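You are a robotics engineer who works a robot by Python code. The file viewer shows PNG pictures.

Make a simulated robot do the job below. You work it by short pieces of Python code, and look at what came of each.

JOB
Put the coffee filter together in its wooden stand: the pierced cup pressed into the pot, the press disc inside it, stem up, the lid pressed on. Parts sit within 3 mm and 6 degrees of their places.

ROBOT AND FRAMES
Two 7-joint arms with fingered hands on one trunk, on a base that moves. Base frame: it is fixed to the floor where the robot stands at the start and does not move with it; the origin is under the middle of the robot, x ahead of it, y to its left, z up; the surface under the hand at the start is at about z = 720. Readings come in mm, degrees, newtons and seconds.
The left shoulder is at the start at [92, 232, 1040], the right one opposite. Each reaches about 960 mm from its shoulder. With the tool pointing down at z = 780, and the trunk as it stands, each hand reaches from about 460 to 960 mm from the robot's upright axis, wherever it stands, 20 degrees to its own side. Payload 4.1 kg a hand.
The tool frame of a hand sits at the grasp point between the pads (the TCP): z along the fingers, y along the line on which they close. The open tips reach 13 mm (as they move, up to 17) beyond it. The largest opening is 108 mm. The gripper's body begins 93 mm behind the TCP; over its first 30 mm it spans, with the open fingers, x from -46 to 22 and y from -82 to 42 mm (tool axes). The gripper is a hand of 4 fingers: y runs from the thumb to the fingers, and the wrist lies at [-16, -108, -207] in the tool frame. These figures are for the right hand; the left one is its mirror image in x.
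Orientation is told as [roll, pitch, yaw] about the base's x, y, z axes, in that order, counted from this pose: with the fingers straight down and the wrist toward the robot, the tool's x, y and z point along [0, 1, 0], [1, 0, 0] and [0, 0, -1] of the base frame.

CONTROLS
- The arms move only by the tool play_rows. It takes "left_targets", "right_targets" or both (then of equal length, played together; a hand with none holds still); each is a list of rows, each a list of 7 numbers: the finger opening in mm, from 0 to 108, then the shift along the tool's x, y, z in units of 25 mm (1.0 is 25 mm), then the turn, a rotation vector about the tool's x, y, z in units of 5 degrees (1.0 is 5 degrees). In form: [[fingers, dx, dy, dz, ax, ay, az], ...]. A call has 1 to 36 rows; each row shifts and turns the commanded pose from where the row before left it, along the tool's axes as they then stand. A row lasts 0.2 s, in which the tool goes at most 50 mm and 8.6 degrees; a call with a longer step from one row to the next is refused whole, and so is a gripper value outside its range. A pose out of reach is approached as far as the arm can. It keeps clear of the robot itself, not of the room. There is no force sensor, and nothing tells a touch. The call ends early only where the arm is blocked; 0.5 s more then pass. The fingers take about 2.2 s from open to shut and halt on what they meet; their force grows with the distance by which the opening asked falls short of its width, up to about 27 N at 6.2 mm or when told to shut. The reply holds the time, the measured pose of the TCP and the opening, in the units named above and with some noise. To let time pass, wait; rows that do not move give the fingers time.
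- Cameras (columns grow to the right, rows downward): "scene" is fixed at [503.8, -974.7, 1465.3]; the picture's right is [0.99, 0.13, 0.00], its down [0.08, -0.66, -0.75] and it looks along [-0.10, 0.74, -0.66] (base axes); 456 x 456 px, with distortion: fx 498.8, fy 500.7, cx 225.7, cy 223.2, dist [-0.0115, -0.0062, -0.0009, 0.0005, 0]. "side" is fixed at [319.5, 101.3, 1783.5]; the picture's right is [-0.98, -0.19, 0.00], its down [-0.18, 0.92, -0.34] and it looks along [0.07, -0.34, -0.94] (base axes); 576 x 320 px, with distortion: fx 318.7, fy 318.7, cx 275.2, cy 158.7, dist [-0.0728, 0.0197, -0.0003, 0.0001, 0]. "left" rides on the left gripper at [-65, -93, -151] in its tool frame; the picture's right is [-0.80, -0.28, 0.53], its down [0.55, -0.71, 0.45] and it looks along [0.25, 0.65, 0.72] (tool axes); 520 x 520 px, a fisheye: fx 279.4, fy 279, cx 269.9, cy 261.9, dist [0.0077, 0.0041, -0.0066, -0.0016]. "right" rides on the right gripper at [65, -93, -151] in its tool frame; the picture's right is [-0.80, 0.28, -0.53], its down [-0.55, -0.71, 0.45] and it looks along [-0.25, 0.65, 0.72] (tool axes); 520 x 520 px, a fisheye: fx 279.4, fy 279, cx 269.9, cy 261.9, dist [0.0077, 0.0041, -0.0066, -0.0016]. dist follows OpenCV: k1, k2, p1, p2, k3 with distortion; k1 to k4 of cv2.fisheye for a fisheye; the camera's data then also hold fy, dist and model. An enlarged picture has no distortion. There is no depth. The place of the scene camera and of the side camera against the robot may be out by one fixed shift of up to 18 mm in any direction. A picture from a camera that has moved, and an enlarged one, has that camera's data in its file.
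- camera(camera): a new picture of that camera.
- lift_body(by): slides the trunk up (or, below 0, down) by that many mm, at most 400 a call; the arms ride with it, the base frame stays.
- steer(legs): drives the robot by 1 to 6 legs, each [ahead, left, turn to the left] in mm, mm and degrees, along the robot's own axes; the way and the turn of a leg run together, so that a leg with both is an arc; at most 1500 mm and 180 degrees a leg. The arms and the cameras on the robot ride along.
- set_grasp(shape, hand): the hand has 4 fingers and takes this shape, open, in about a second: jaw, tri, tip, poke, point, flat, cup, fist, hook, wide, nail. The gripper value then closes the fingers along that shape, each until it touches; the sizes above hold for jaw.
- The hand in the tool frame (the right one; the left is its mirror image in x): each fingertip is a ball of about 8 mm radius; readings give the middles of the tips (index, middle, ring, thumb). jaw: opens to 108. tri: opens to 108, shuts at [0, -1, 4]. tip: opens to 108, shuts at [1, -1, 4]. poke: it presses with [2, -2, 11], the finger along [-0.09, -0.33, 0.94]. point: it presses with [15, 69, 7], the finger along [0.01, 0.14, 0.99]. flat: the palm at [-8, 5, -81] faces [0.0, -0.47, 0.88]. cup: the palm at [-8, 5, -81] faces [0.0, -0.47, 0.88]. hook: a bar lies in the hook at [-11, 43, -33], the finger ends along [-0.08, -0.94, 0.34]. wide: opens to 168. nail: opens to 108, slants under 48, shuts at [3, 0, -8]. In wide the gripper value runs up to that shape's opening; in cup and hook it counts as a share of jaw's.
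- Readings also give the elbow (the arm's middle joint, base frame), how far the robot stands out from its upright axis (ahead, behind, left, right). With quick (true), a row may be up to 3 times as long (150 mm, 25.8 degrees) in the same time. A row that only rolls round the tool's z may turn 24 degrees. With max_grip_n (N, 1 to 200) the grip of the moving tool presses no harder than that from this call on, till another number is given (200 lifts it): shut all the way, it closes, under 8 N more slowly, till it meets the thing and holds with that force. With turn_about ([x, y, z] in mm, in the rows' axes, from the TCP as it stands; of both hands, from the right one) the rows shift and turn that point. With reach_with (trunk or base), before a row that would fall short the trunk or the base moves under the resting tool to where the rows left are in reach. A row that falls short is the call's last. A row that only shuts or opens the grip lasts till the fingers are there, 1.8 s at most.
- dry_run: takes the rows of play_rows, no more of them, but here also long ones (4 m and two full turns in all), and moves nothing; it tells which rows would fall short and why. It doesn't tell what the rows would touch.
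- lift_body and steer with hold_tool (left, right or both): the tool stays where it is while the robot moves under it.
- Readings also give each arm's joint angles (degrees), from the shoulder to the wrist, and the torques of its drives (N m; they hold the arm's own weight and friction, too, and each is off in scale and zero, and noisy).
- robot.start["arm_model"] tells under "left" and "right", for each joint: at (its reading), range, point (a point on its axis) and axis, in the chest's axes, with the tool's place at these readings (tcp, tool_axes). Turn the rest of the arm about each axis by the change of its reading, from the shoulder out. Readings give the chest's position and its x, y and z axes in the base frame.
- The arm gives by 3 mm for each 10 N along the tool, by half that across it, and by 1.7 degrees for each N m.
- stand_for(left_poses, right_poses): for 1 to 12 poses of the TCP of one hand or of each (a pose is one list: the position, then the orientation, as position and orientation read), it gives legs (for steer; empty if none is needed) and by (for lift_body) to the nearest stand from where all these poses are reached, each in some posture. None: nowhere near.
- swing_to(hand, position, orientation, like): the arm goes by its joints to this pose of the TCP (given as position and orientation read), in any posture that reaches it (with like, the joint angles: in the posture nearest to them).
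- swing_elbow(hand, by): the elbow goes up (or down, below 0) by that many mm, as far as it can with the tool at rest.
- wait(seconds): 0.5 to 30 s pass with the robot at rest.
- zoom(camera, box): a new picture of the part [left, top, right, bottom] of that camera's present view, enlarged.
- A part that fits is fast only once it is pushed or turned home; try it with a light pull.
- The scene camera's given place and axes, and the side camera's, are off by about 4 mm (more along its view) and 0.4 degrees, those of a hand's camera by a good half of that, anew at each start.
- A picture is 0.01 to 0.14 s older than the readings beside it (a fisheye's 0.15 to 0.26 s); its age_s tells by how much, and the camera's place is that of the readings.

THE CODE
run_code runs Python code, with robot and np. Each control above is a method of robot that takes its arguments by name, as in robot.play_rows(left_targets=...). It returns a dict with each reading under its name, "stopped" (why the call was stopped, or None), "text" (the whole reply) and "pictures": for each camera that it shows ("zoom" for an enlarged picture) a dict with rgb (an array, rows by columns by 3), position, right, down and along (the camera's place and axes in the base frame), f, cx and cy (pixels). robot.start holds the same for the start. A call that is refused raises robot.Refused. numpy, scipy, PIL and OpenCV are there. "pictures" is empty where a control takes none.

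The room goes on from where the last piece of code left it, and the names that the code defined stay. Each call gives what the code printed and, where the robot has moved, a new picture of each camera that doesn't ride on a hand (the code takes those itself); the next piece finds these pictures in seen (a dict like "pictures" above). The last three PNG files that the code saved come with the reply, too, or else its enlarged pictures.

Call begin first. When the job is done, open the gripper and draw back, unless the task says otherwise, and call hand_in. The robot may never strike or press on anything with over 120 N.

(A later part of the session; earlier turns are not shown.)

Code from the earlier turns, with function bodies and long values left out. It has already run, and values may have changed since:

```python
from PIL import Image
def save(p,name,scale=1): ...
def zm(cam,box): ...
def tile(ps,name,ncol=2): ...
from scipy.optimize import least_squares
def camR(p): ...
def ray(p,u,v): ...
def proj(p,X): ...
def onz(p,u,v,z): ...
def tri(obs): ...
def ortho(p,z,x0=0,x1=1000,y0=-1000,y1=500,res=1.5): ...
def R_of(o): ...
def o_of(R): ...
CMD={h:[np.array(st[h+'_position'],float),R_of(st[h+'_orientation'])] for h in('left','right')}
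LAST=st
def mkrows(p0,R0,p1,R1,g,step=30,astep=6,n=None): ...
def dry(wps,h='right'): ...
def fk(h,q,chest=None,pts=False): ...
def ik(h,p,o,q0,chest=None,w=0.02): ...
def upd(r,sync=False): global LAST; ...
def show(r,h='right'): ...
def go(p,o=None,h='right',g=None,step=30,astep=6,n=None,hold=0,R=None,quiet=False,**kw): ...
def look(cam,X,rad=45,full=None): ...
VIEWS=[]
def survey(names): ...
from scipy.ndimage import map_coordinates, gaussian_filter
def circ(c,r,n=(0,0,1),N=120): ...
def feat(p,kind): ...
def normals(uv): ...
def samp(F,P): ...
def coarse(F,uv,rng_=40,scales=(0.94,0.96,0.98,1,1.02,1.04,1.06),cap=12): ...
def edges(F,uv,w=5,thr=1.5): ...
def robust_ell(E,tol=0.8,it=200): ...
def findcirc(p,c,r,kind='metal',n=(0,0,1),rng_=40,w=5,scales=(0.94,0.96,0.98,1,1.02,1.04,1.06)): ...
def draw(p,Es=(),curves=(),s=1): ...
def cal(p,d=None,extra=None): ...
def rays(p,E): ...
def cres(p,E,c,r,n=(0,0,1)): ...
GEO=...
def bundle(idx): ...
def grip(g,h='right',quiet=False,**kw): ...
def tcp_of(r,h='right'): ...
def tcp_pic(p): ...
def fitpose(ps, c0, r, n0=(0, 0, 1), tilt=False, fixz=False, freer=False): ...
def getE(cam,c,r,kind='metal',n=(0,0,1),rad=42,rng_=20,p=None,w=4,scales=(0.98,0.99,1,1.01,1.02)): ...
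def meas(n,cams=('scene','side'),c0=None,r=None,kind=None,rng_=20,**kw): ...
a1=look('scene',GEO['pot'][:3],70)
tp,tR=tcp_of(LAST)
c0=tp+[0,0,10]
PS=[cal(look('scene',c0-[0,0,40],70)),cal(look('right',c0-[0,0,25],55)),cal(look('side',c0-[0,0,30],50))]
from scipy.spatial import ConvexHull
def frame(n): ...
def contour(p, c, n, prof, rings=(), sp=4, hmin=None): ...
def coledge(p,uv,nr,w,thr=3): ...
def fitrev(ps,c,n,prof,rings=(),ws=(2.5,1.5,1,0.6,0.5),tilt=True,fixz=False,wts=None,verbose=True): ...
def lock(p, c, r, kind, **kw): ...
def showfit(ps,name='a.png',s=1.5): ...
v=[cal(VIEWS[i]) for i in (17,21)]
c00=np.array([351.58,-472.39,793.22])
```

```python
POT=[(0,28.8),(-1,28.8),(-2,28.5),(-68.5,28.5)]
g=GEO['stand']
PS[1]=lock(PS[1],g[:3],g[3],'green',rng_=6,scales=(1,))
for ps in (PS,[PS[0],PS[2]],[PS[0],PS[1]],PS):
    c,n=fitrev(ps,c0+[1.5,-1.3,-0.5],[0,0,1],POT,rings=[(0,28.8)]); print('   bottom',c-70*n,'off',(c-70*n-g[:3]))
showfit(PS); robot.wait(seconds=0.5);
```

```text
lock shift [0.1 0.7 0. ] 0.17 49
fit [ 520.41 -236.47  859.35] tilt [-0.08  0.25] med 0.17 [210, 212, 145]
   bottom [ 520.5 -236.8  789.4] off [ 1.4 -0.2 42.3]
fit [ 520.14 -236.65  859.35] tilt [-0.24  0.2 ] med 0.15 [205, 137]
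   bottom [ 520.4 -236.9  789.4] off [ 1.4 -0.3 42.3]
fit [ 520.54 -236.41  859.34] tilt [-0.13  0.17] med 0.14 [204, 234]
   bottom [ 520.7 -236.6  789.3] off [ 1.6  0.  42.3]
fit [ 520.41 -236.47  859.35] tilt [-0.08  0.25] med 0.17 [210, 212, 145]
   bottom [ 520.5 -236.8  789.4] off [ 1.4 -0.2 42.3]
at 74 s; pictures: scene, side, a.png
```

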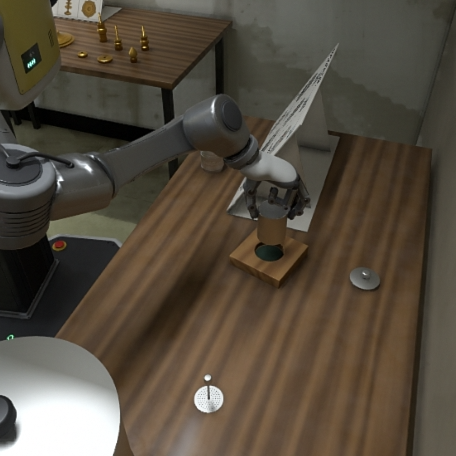

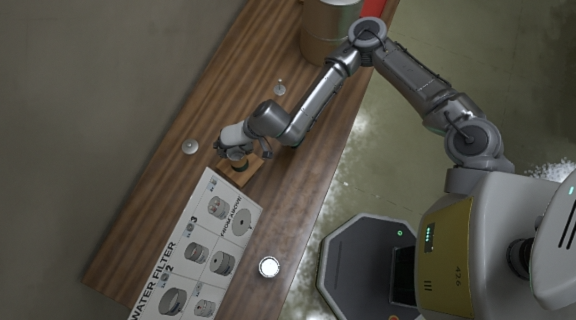

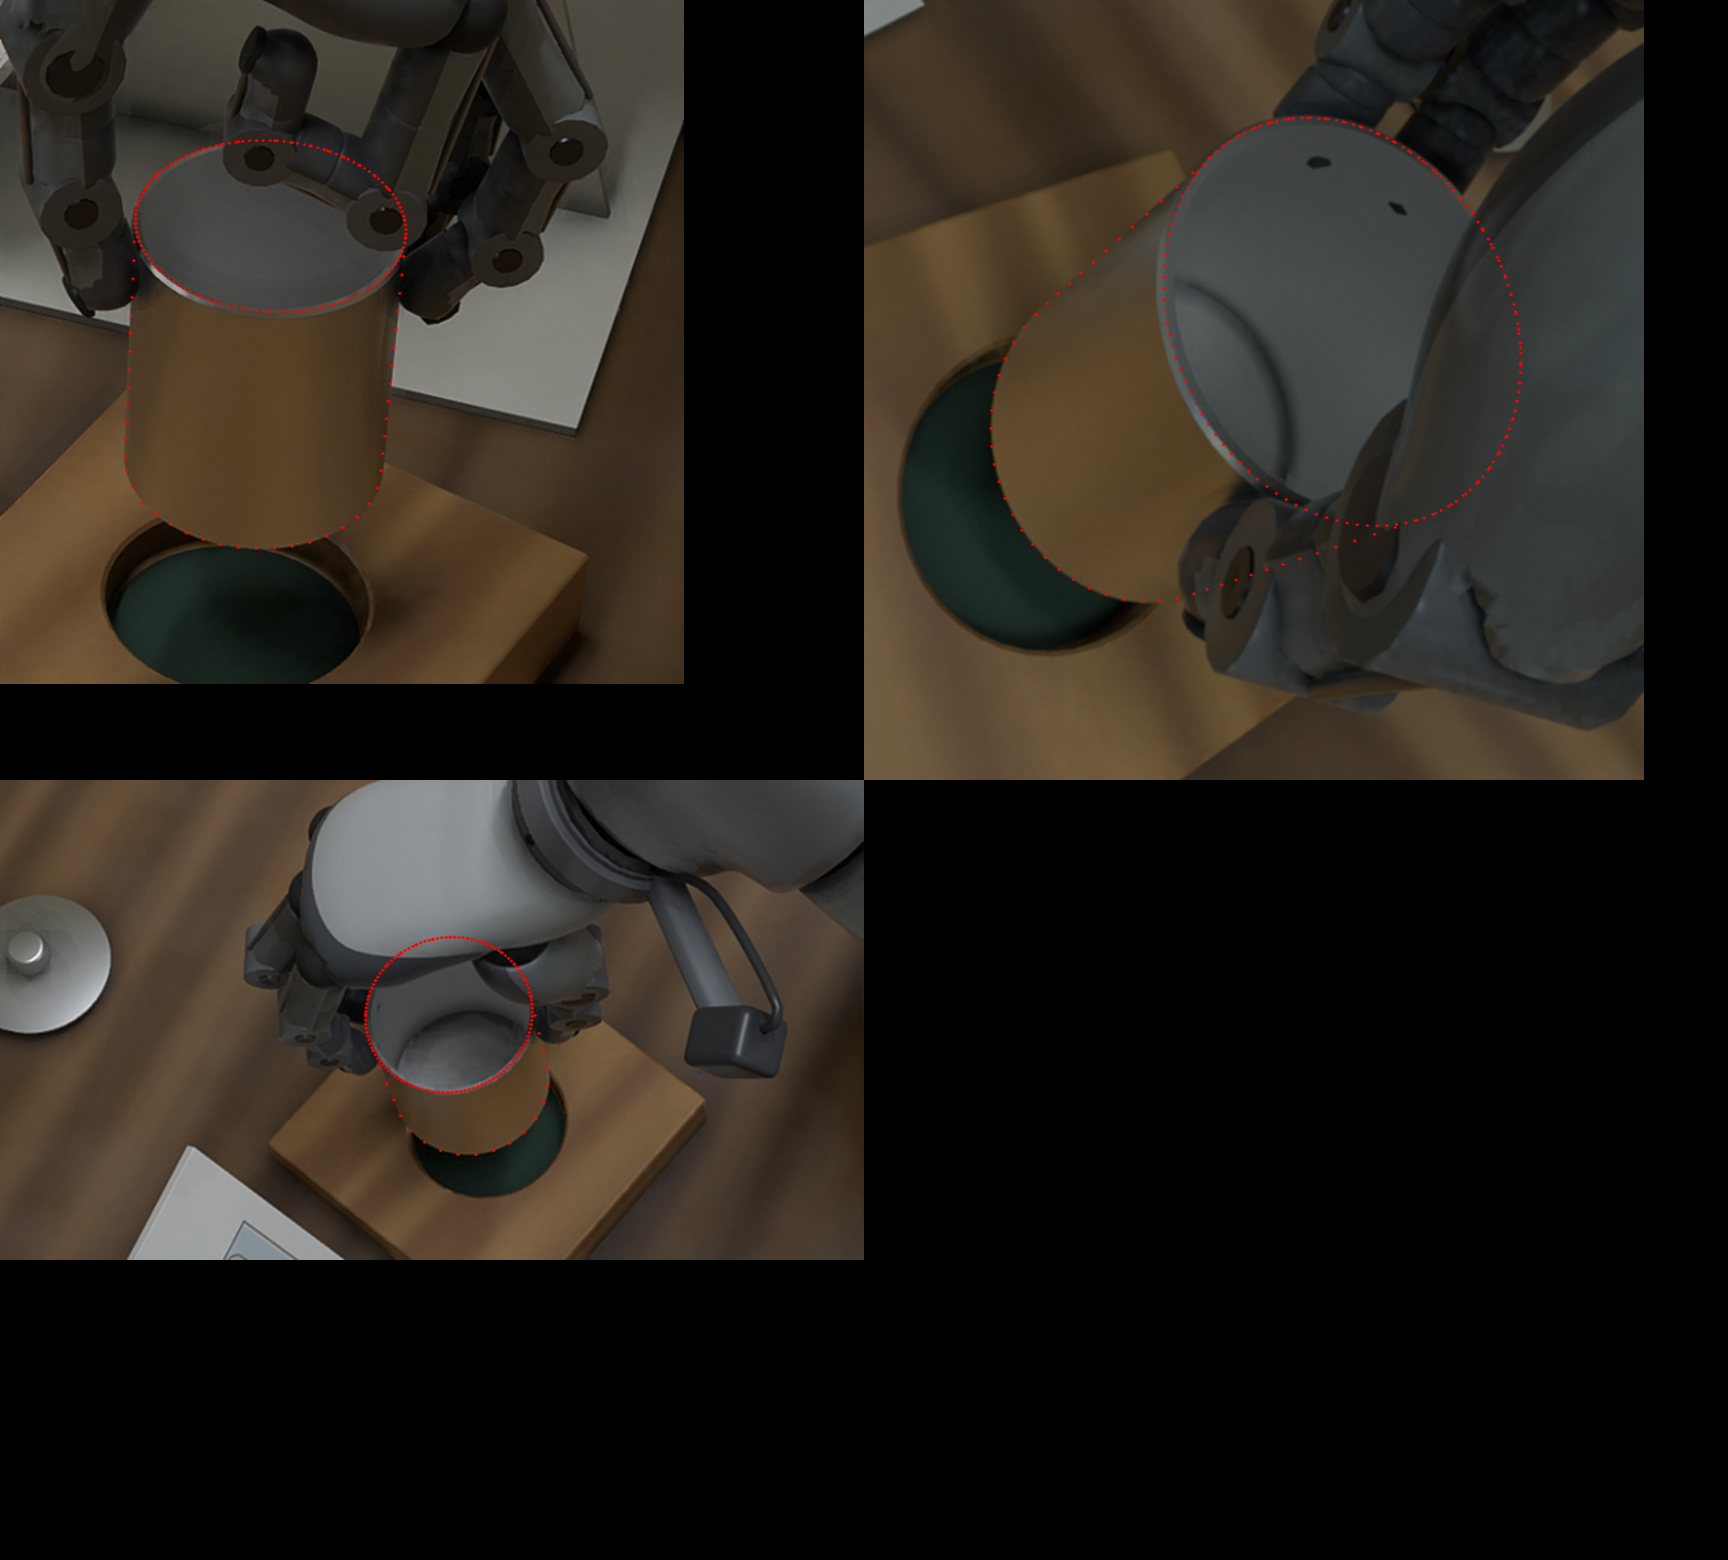

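```python
g=GEO['stand']
for i in (2,8,13,14,20):
    p=cal(VIEWS[i]); best=[]
    if p['cam']=='right': p=lock(p,g[:3],g[3],'green',rng_=8,scales=(1,))
    im=np.asarray(p['rgb']).astype(float); Fg=gaussian_filter(im[...,1]-im[...,0],0.8)
    for dz in np.arange(5,18,0.25):
        for rr in np.arange(27,30.1,0.25):
            uv=proj(p,circ(g[:3]-[0,0,dz],rr)); nr=normals(uv)
            X=circ(g[:3]-[0,0,dz],rr); far=((X-g[:3])[:,:2]@(g[:2]-p['position'][:2]))>0
            best.append((np.mean((samp(Fg,uv-nr)-samp(Fg,uv+nr))[far]),dz,rr))
    print(i,max(best))
def dgo(d,**kw): return go(CMD['right'][0]+np.array(d,float),**kw)
def three(c,dz=(40,25,30),rads=(70,55,50)):
    return [cal(look(cam,c-np.array([0,0,d]),r_)) for cam,d,r_ in zip(('scene','right','side'),dz,rads)]
dgo([-1.4,0.2,-37],step=6,hold=2)
c1=c+[-1.4,0.2,-37]
PS=three(c1)
c,n=fitrev([PS[0],PS[2]],c1,n,POT,rings=[(0,28.8)]); print('   off',(c-70*n-g[:3]))
c,n=fitrev(PS,c,n,POT,rings=[(0,28.8)]); print('   off',(c-70*n-g[:3]))
showfit(PS)
```

```text
lock shift [1.8 0.1 0. ] 0.15 115
2 (np.float64(15.25582974986377), np.float64(11.25), np.float64(29.0))
  lock shift [ 1.8 -0.6  0. ] 0.18 115
8 (np.float64(15.122531057169333), np.float64(11.0), np.float64(29.0))
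  lock shift [0.8 0.2 0. ] 0.04 118
13 (np.float64(11.558005211468783), np.float64(11.0), np.float64(29.0))
  lock shift [ 0.9 -0.4  0. ] 0.07 116
14 (np.float64(11.39059021890443), np.float64(11.0), np.float64(29.0))
20 (np.float64(13.2507397181461), np.float64(11.0), np.float64(29.0))
t 76.1 stopped None right [518.3, -236.4, 810.9] [0.1, -0.1, 10.2] open 51.9 q [50.4, 61.9, -68.8, 114.5, 35.0, -58.5, 66.2]
   err [ 0.7  0.  -2.1]
fit [ 519.24 -236.43  821.23] tilt [-0.53  0.64] med 0.23 [221, 159]
   off [ 0.8 -0.6  4.2]
fit [ 519.26 -236.49  821.33] tilt [-0.56  0.69] med 0.18 [220, 200, 159]
   off [ 0.9 -0.7  4.3]
at 76 s; pictures: scene, side, a.png
```

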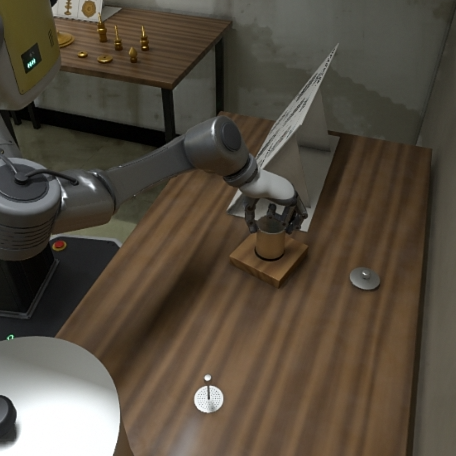

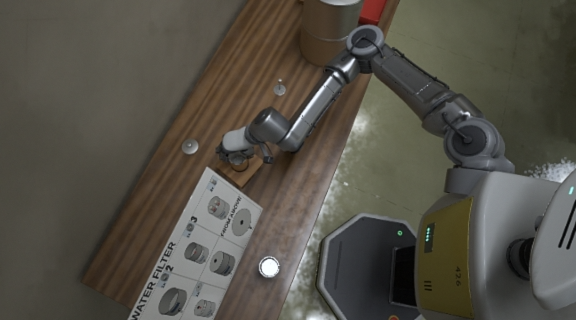

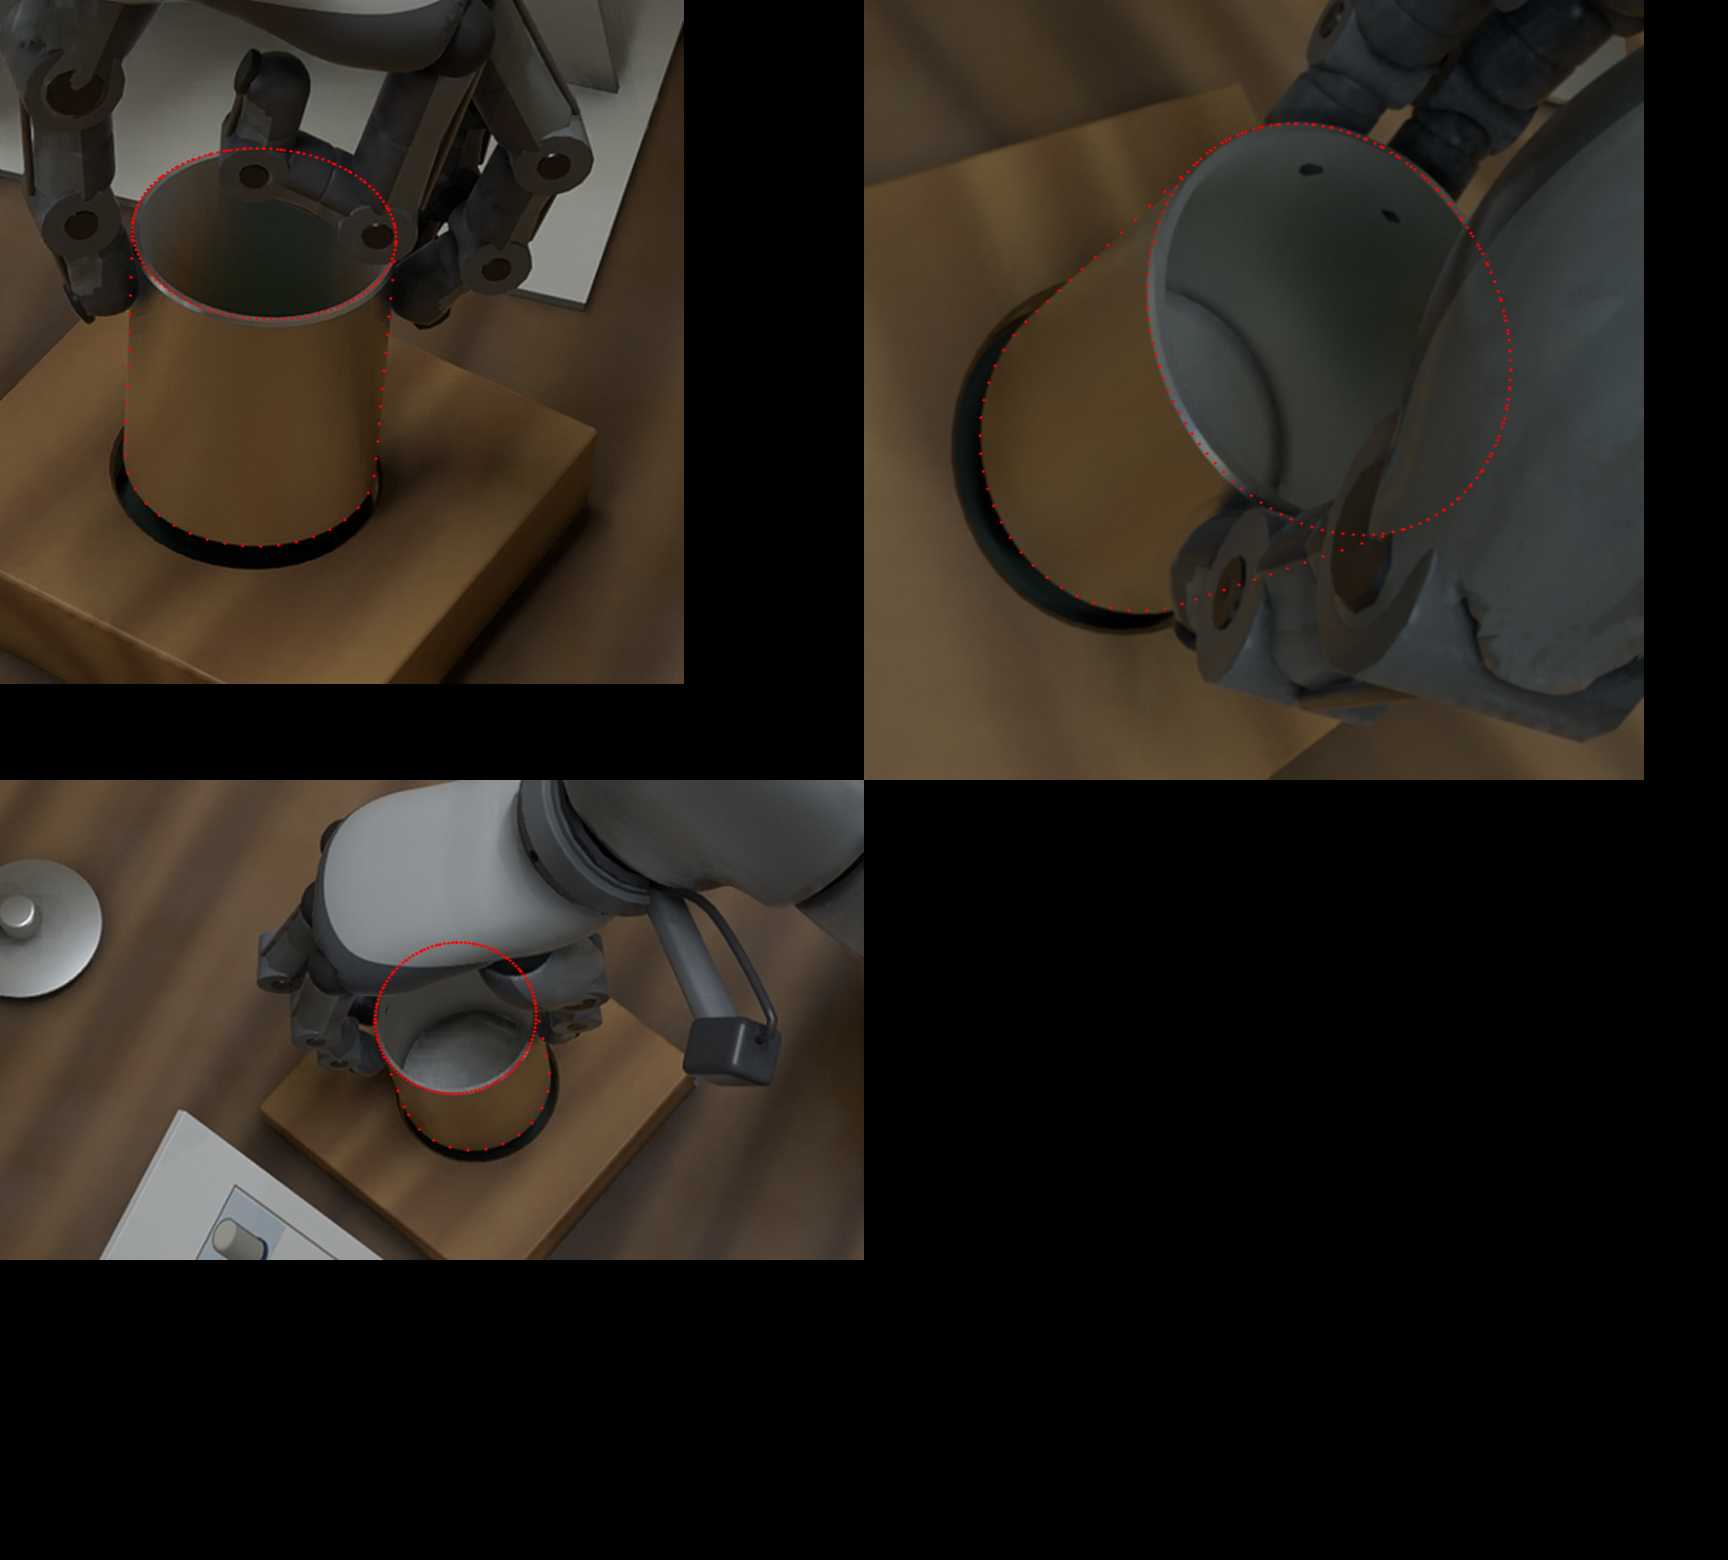

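```python
dgo([-0.6,0.4,0],n=1,quiet=True)
dgo([0,0,-10],step=2.5,hold=2)
c1=c+[-0.6,0.4,-10]; PS=three(c1)
c,n=fitrev([PS[0],PS[2]],c1,n,None,rings=[(0,28.8)],tilt=False); print('   off',(c-70*n-g[:3]))
dgo([0,0,-6.5],step=2,hold=2)
c1=c+[0,0,-5]; PS=three(c1)
c,n=fitrev([PS[0],PS[2]],c1,n,None,rings=[(0,28.8)],tilt=False); print('   off',(c-70*n-g[:3]))
tile([draw(p,curves=[circ(c,28.8,N=40),circ(g[:3],g[3],N=40)],s=1.5) for p in PS],'a.png')
print(LAST['right_fingertips'],LAST['right_joint torques'])
```

```text
t 78.5 stopped None right [517.6, -234.3, 802.3] [0.0, -0.1, 10.2] open 51.9 q [49.4, 61.3, -68.9, 113.9, 33.8, -58.0, 66.5]
   err [ 0.6  1.7 -0.7]
fit [ 517.94 -235.79  812.34] tilt [-0.56  0.69] med 0.17 [81, 78]
   off [-0.4 -0.  -4.7]
t 80.2 stopped None right [517.4, -236.1, 795.8] [0.0, -0.1, 10.2] open 51.9 q [48.9, 60.8, -69.0, 113.2, 33.1, -57.7, 66.4]
   err [ 0.4 -0.1 -0.7]
fit [ 518.25 -235.73  806.29] tilt [-0.56  0.69] med 0.23 [86, 79]
   off [ -0.1   0.  -10.7]
[[9.7, 33.0, 4.5], [-9.5, 35.8, 3.3], [-27.2, -4.0, -70.4], [-3.0, -34.7, 2.9]] [17.69, 9.94, 8.87, 3.15, -0.88, 0.29, 0.0]
at 80 s; pictures: scene, side, a.png
```

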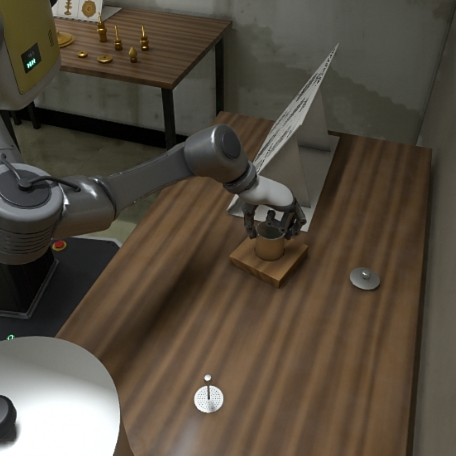

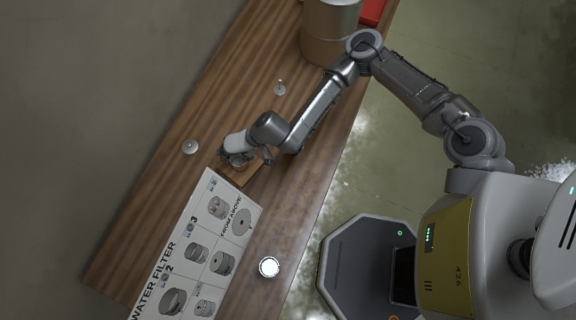

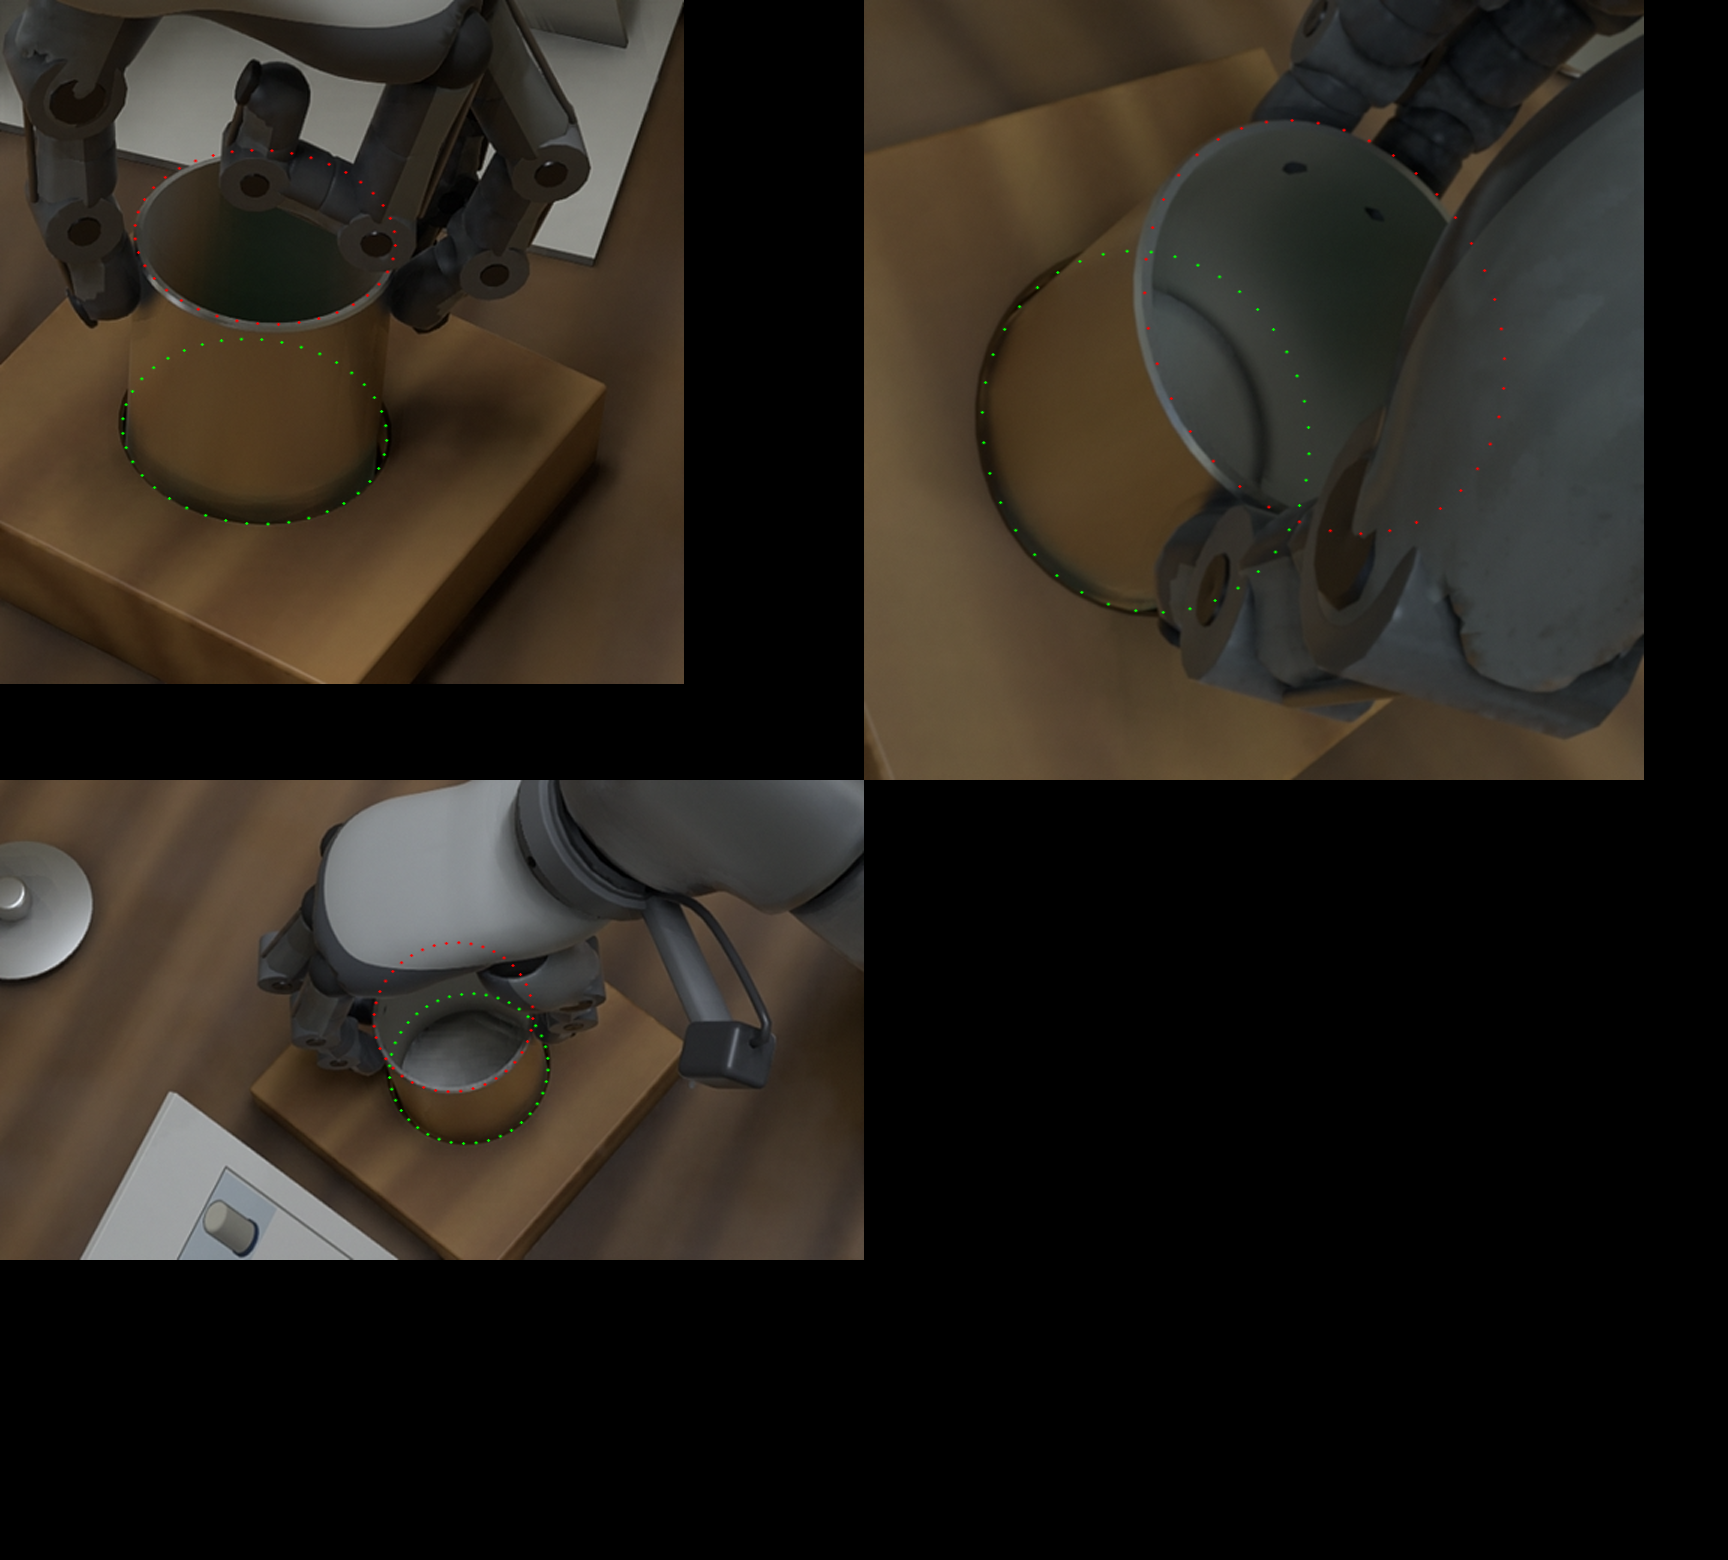

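```python
dgo([0,0,-1.5],n=1,hold=2); print(LAST['right_joint torques'])
grip(62); grip(80)
dgo([0,0,60],step=10,hold=2)
GEO['pot'][:3]=[519,-236.6,805.5]
c,nn,ps=meas('pot',rng_=8); c,nn,ps=meas('pot',rng_=8,tilt=True); meas('stand',rng_=4)
p=getE('right',c,28.8,rng_=10); print(fitpose([p],c,28.8))
go([440,-260,900],[0,0,20],hold=1)
c,nn,ps=meas('pot',rng_=8); POTC=c.copy()
tile([draw(q,[q['E']],s=1.5) for q in ps+[p]],'a.png')
```

```text
t 81.3 stopped None right [517.9, -235.8, 795.5] [0.0, -0.1, 10.2] open 51.9 q [49.0, 60.7, -69.1, 113.0, 33.2, -57.6, 66.3]
   err [0.9 0.2 0.5]
[16.45, 9.41, 8.19, 3.11, -0.69, 0.44, 0.02]
grip 62 -> 62.5 [[10.1, 38.2, 5.1], [-9.7, 39.2, 3.9], [-27.4, -8.0, -62.9], [-4.2, -39.4, 2.6]] [517.8, -235.1, 793.5] None
grip 80 -> 80.7 [[10.9, 47.4, 4.9], [-9.0, 46.8, 3.9], [-26.0, -6.4, -60.2], [-5.2, -47.2, 3.1]] [517.9, -235.1, 793.6] None
t 85.2 stopped None right [517.1, -234.8, 853.0] [0.0, -0.2, 10.2] open 80.8 q [53.9, 64.4, -67.6, 117.9, 39.5, -61.3, 66.0]
   err [ 0.1  1.2 -2. ]
pot ('scene', 'side') [ 518.86 -236.33  804.8 ]  29.04 0.29 [69, 119]
pot ('scene', 'side') [ 518.78 -236.23  805.2 ] [-0.45 -0.85 57.29] 29.04 0.25 [71, 119]
stand ('scene', 'side') [ 519.07 -236.09  746.33]  30.33 0.79 [75, 76]
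(array([ 516.4, -235.3,  810.1]), array([0., 0., 1.]), 28.8, 0.15730474412076612)
t 86.7 stopped None right [439.7, -260.9, 897.3] [-0.2, 0.2, 19.6] open 80.5 q [51.7, 78.2, -64.8, 132.5, 46.0, -56.4, 59.0]
   err [-0.3 -0.9 -2.7]
pot ('scene', 'side') [ 518.73 -236.22  805.17]  29.04 0.24 [70, 117]
at 87 s; pictures: scene, side, a.png
```

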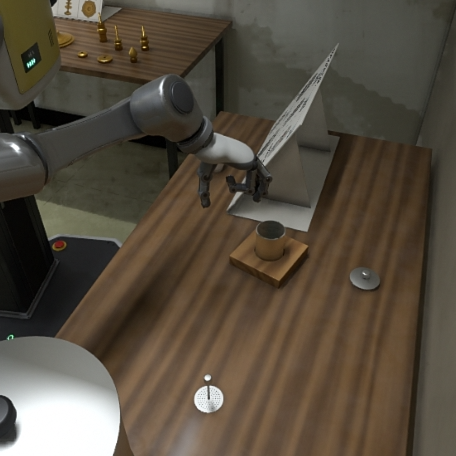

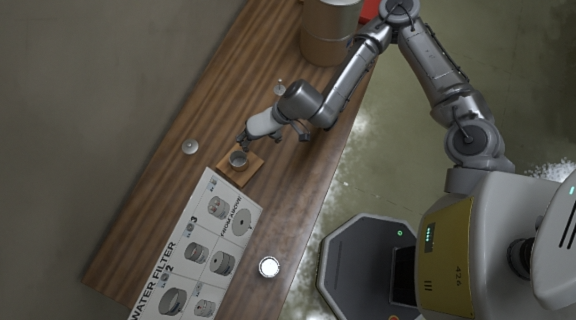

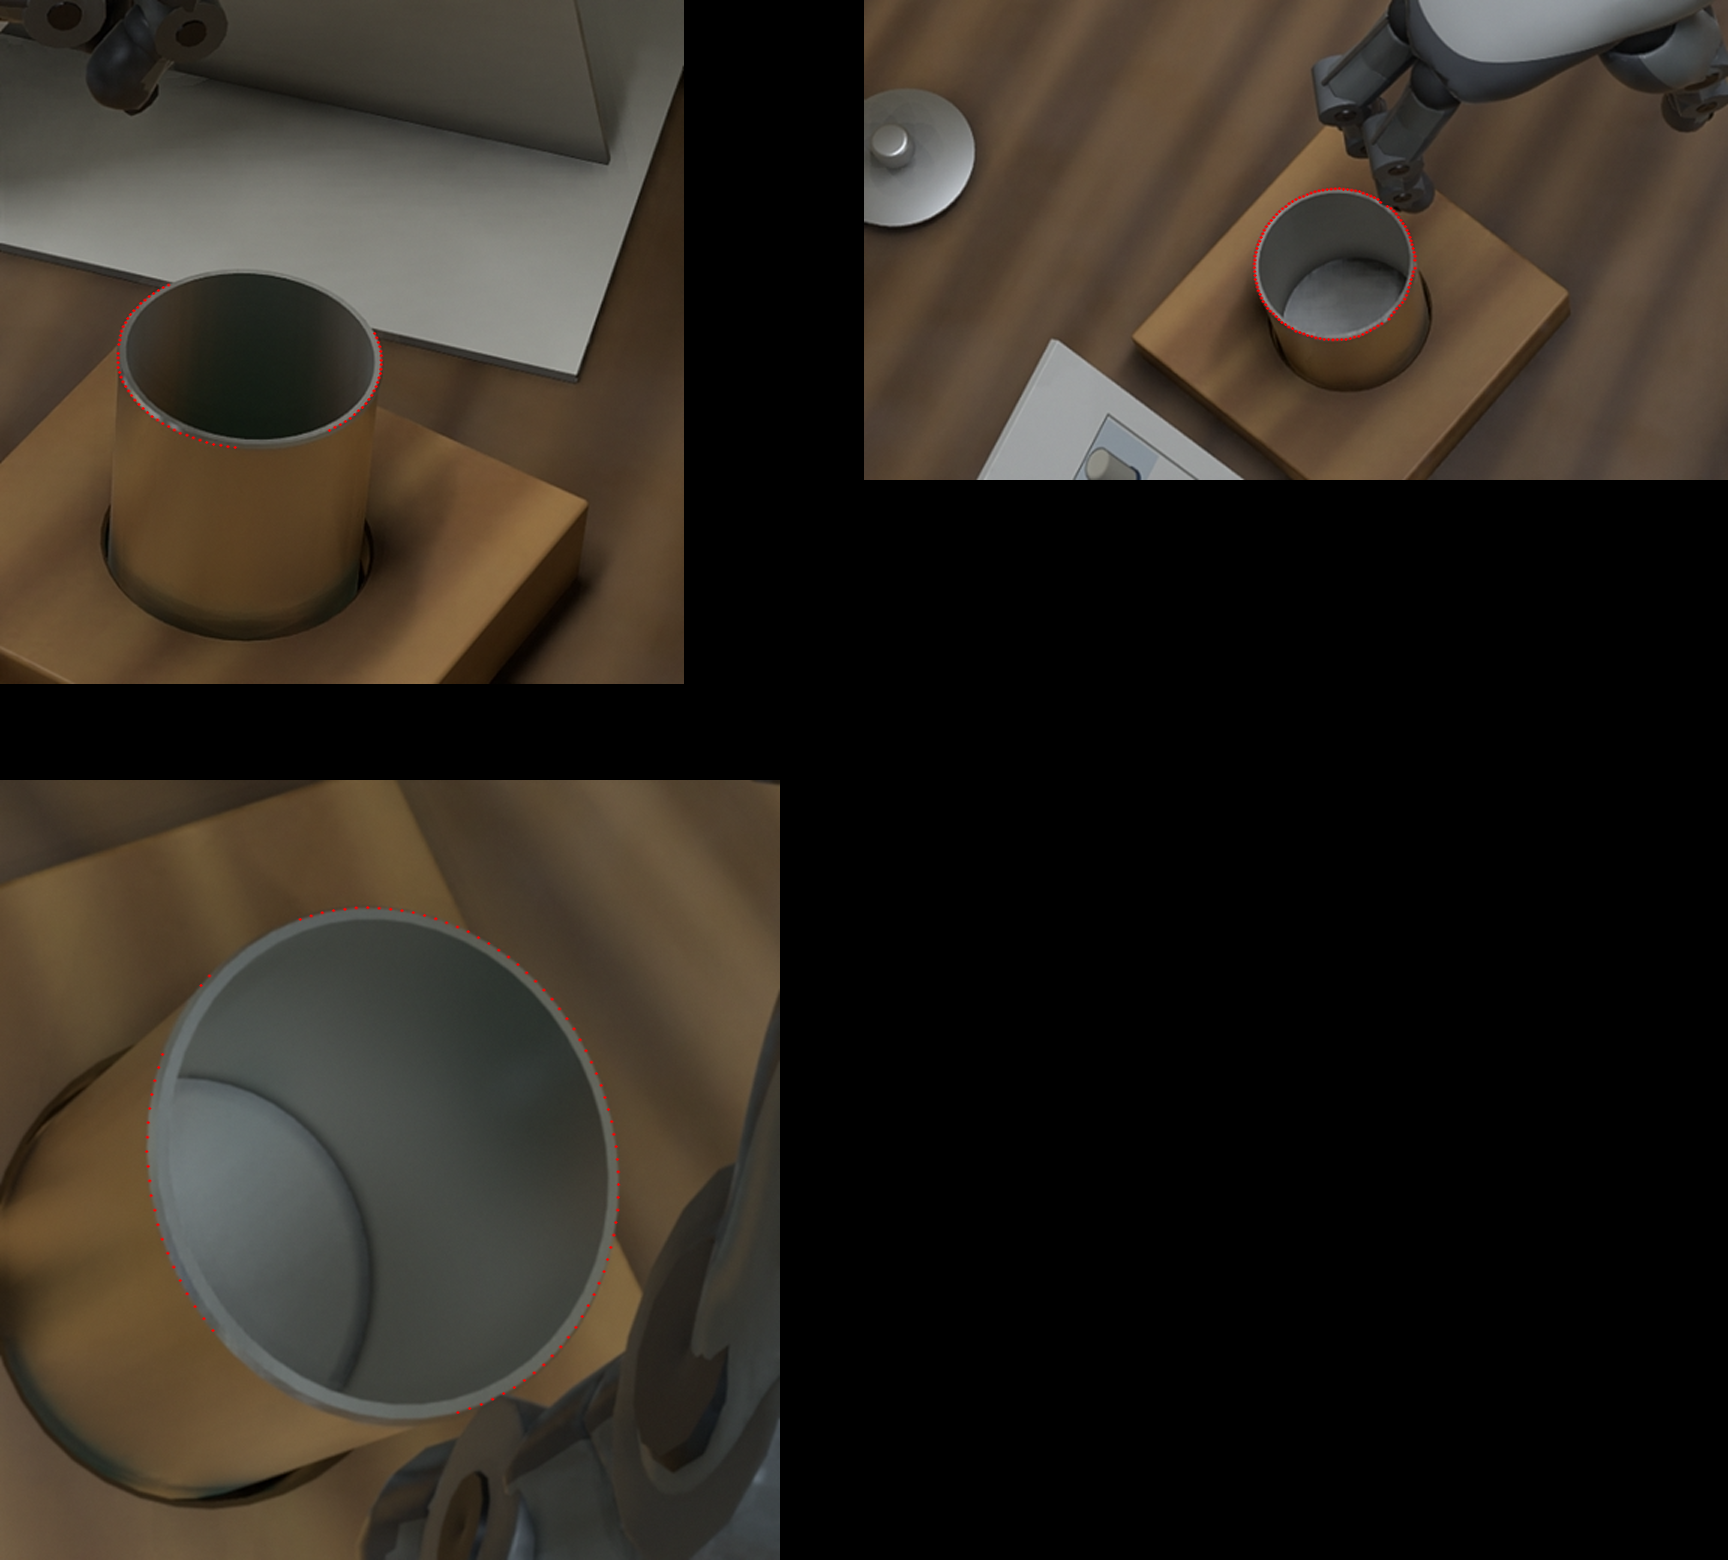

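```python
PP=[cal(look(cam,POTC,42)) for cam in('scene','side')]
for rin in (27.0,27.3,27.6):
    cc,_=fitrev(PP,[518.8,-236.4,805.8],[0,0,1],None,rings=[(0,rin)],tilt=False,ws=(0.6,0.5,0.5))
GEO['cup']=np.array([347,80,787,29.])
cs=[cal(look(cam,GEO['cup'][:3]-[0,0,25],55)) for cam in('scene','side')]
go([340,-200,900],[0,0,40]); go([340,40,880],[0,0,40],hold=2)
ch=cal(look('right',GEO['cup'][:3]-[0,0,25],55))
cs.append(ch)
tile([draw(p,curves=[circ(GEO['cup'][:3],29,N=40)],s=1.5) for p in cs],'a.png')
```

```text
fit [ 518.53 -236.24  806.34] tilt [0. 0.] med 0.25 [89, 109]
fit [ 518.79 -236.1   805.93] tilt [0. 0.] med 0.08 [120, 99]
fit [ 518.89 -235.86  805.61] tilt [0. 0.] med 0.12 [116, 84]
t 88.4 stopped None right [340.8, -199.3, 901.3] [0.1, 0.3, 39.8] open 80.5 q [94.1, 82.3, -123.2, 144.1, 23.6, -33.9, 75.2]
   err [0.8 0.7 1.3]
t 90.9 stopped None right [340.9, 40.9, 880.4] [0.1, 0.3, 39.7] open 80.5 q [96.0, 40.7, -110.5, 135.1, 28.9, -56.2, 100.6]
   err [0.9 0.9 0.4]
at 91 s; pictures: scene, side, a.png
```

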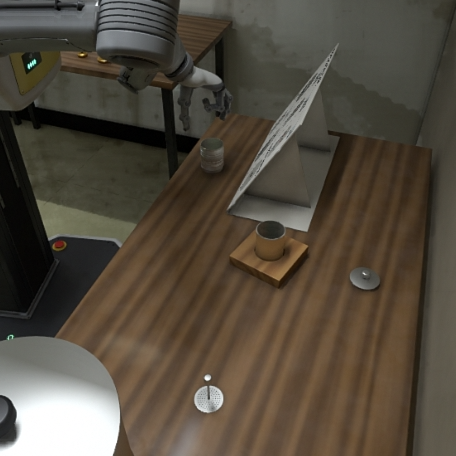

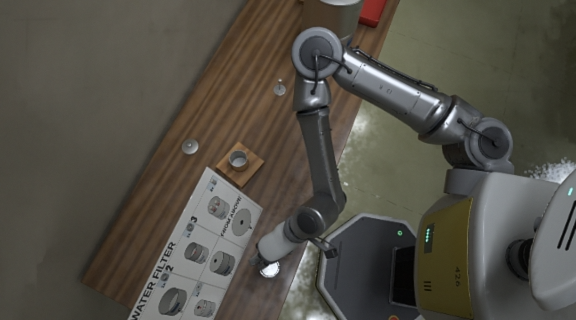

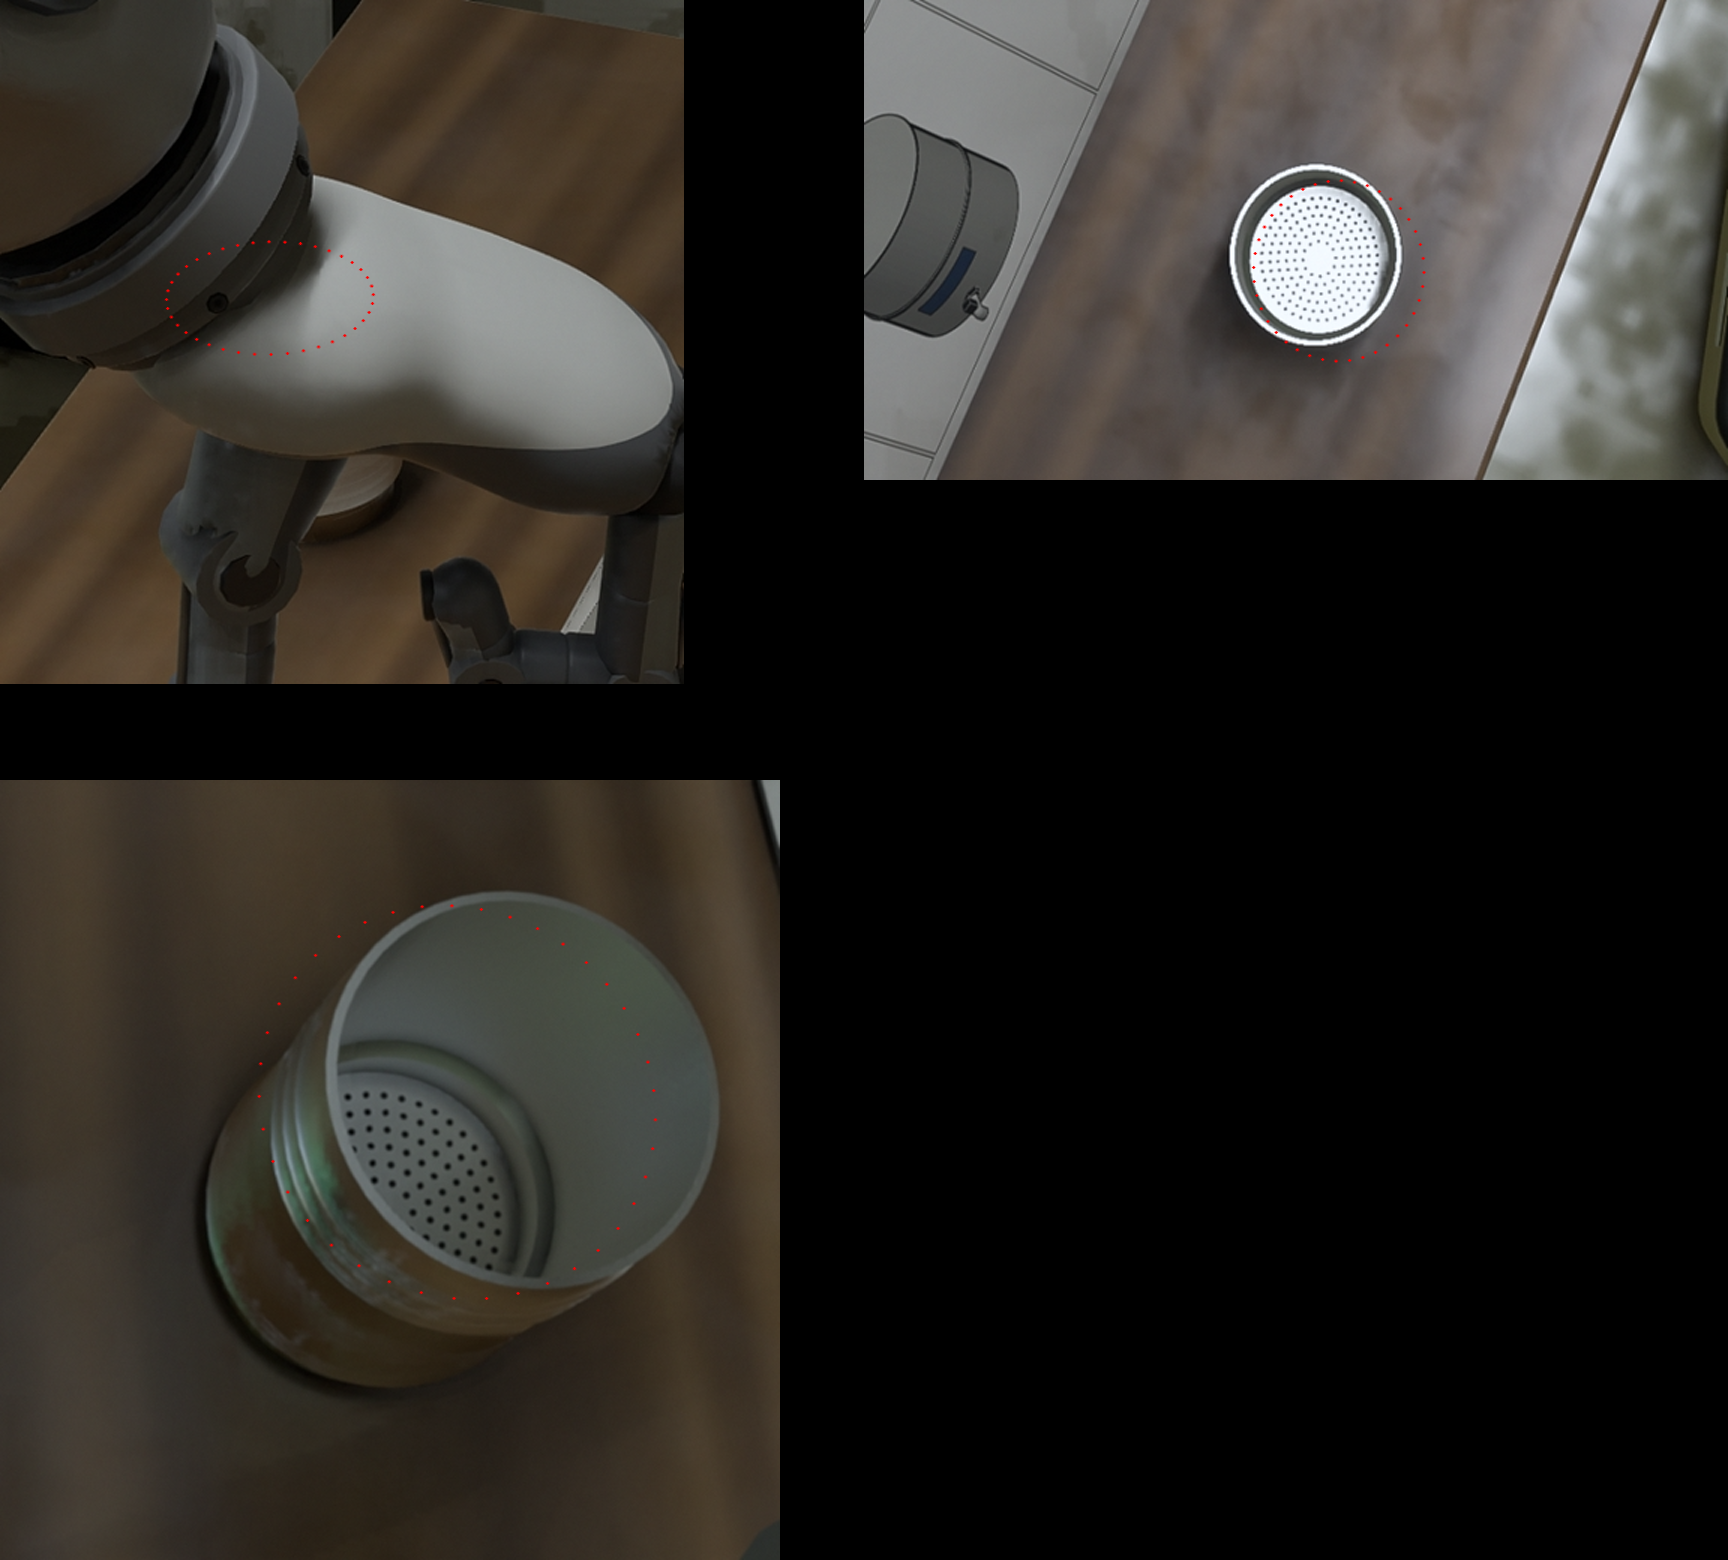

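```python
POTC=np.array([518.8,-236.1,805.9])
c0=np.array([355,76,790.])
sc=cal(look('scene',c0-[0,0,30],50))
ps=[getE(None,c0,28.8,p=sc,rng_=24),getE(None,c0,28.8,p=cs[1],rng_=24,kind='lum'),getE(None,c0,28.8,p=ch,rng_=30,scales=(0.96,0.98,1,1.02,1.04))]
print(fitpose(ps[:2],c0,28.8,freer=True)); print(fitpose(ps,c0,28.8,freer=True)); print(fitpose(ps[2:],c0,28.8))
c,_=fitrev(ps[:2],fitpose(ps[:2],c0,28.8)[0],[0,0,1],None,rings=[(0,27.3)],tilt=False,ws=(1,0.6,0.5))
CUPC=c.copy()
Image.fromarray(draw(sc,curves=[circ(c,28.8,N=50),circ(c-[0,0,58],29.5,N=50),circ(c-[0,0,67],27,N=50)],s=2.5)).save('a.png')
Image.fromarray(draw(ch,curves=[circ(c,28.8,N=50),circ(c-[0,0,58],29.5,N=50),circ(c-[0,0,65],24.5,N=50)],s=2)).save('b.png')
robot.wait(seconds=0.5);
```

```text
(array([355.4,  76.6, 796.2]), array([0., 0., 1.]), np.float64(28.987022607846814), 0.23622748448116232)
(array([354.9,  76.9, 795.9]), array([0., 0., 1.]), np.float64(29.00739405861459), 1.0650482910297647)
(array([351.8,  76.7, 797.3]), array([0., 0., 1.]), 28.8, 0.036594736428118266)
fit [355.45  76.62 796.02] tilt [0. 0.] med 0.13 [91, 120]
at 91 s; pictures: scene, side, a.png, b.png
```

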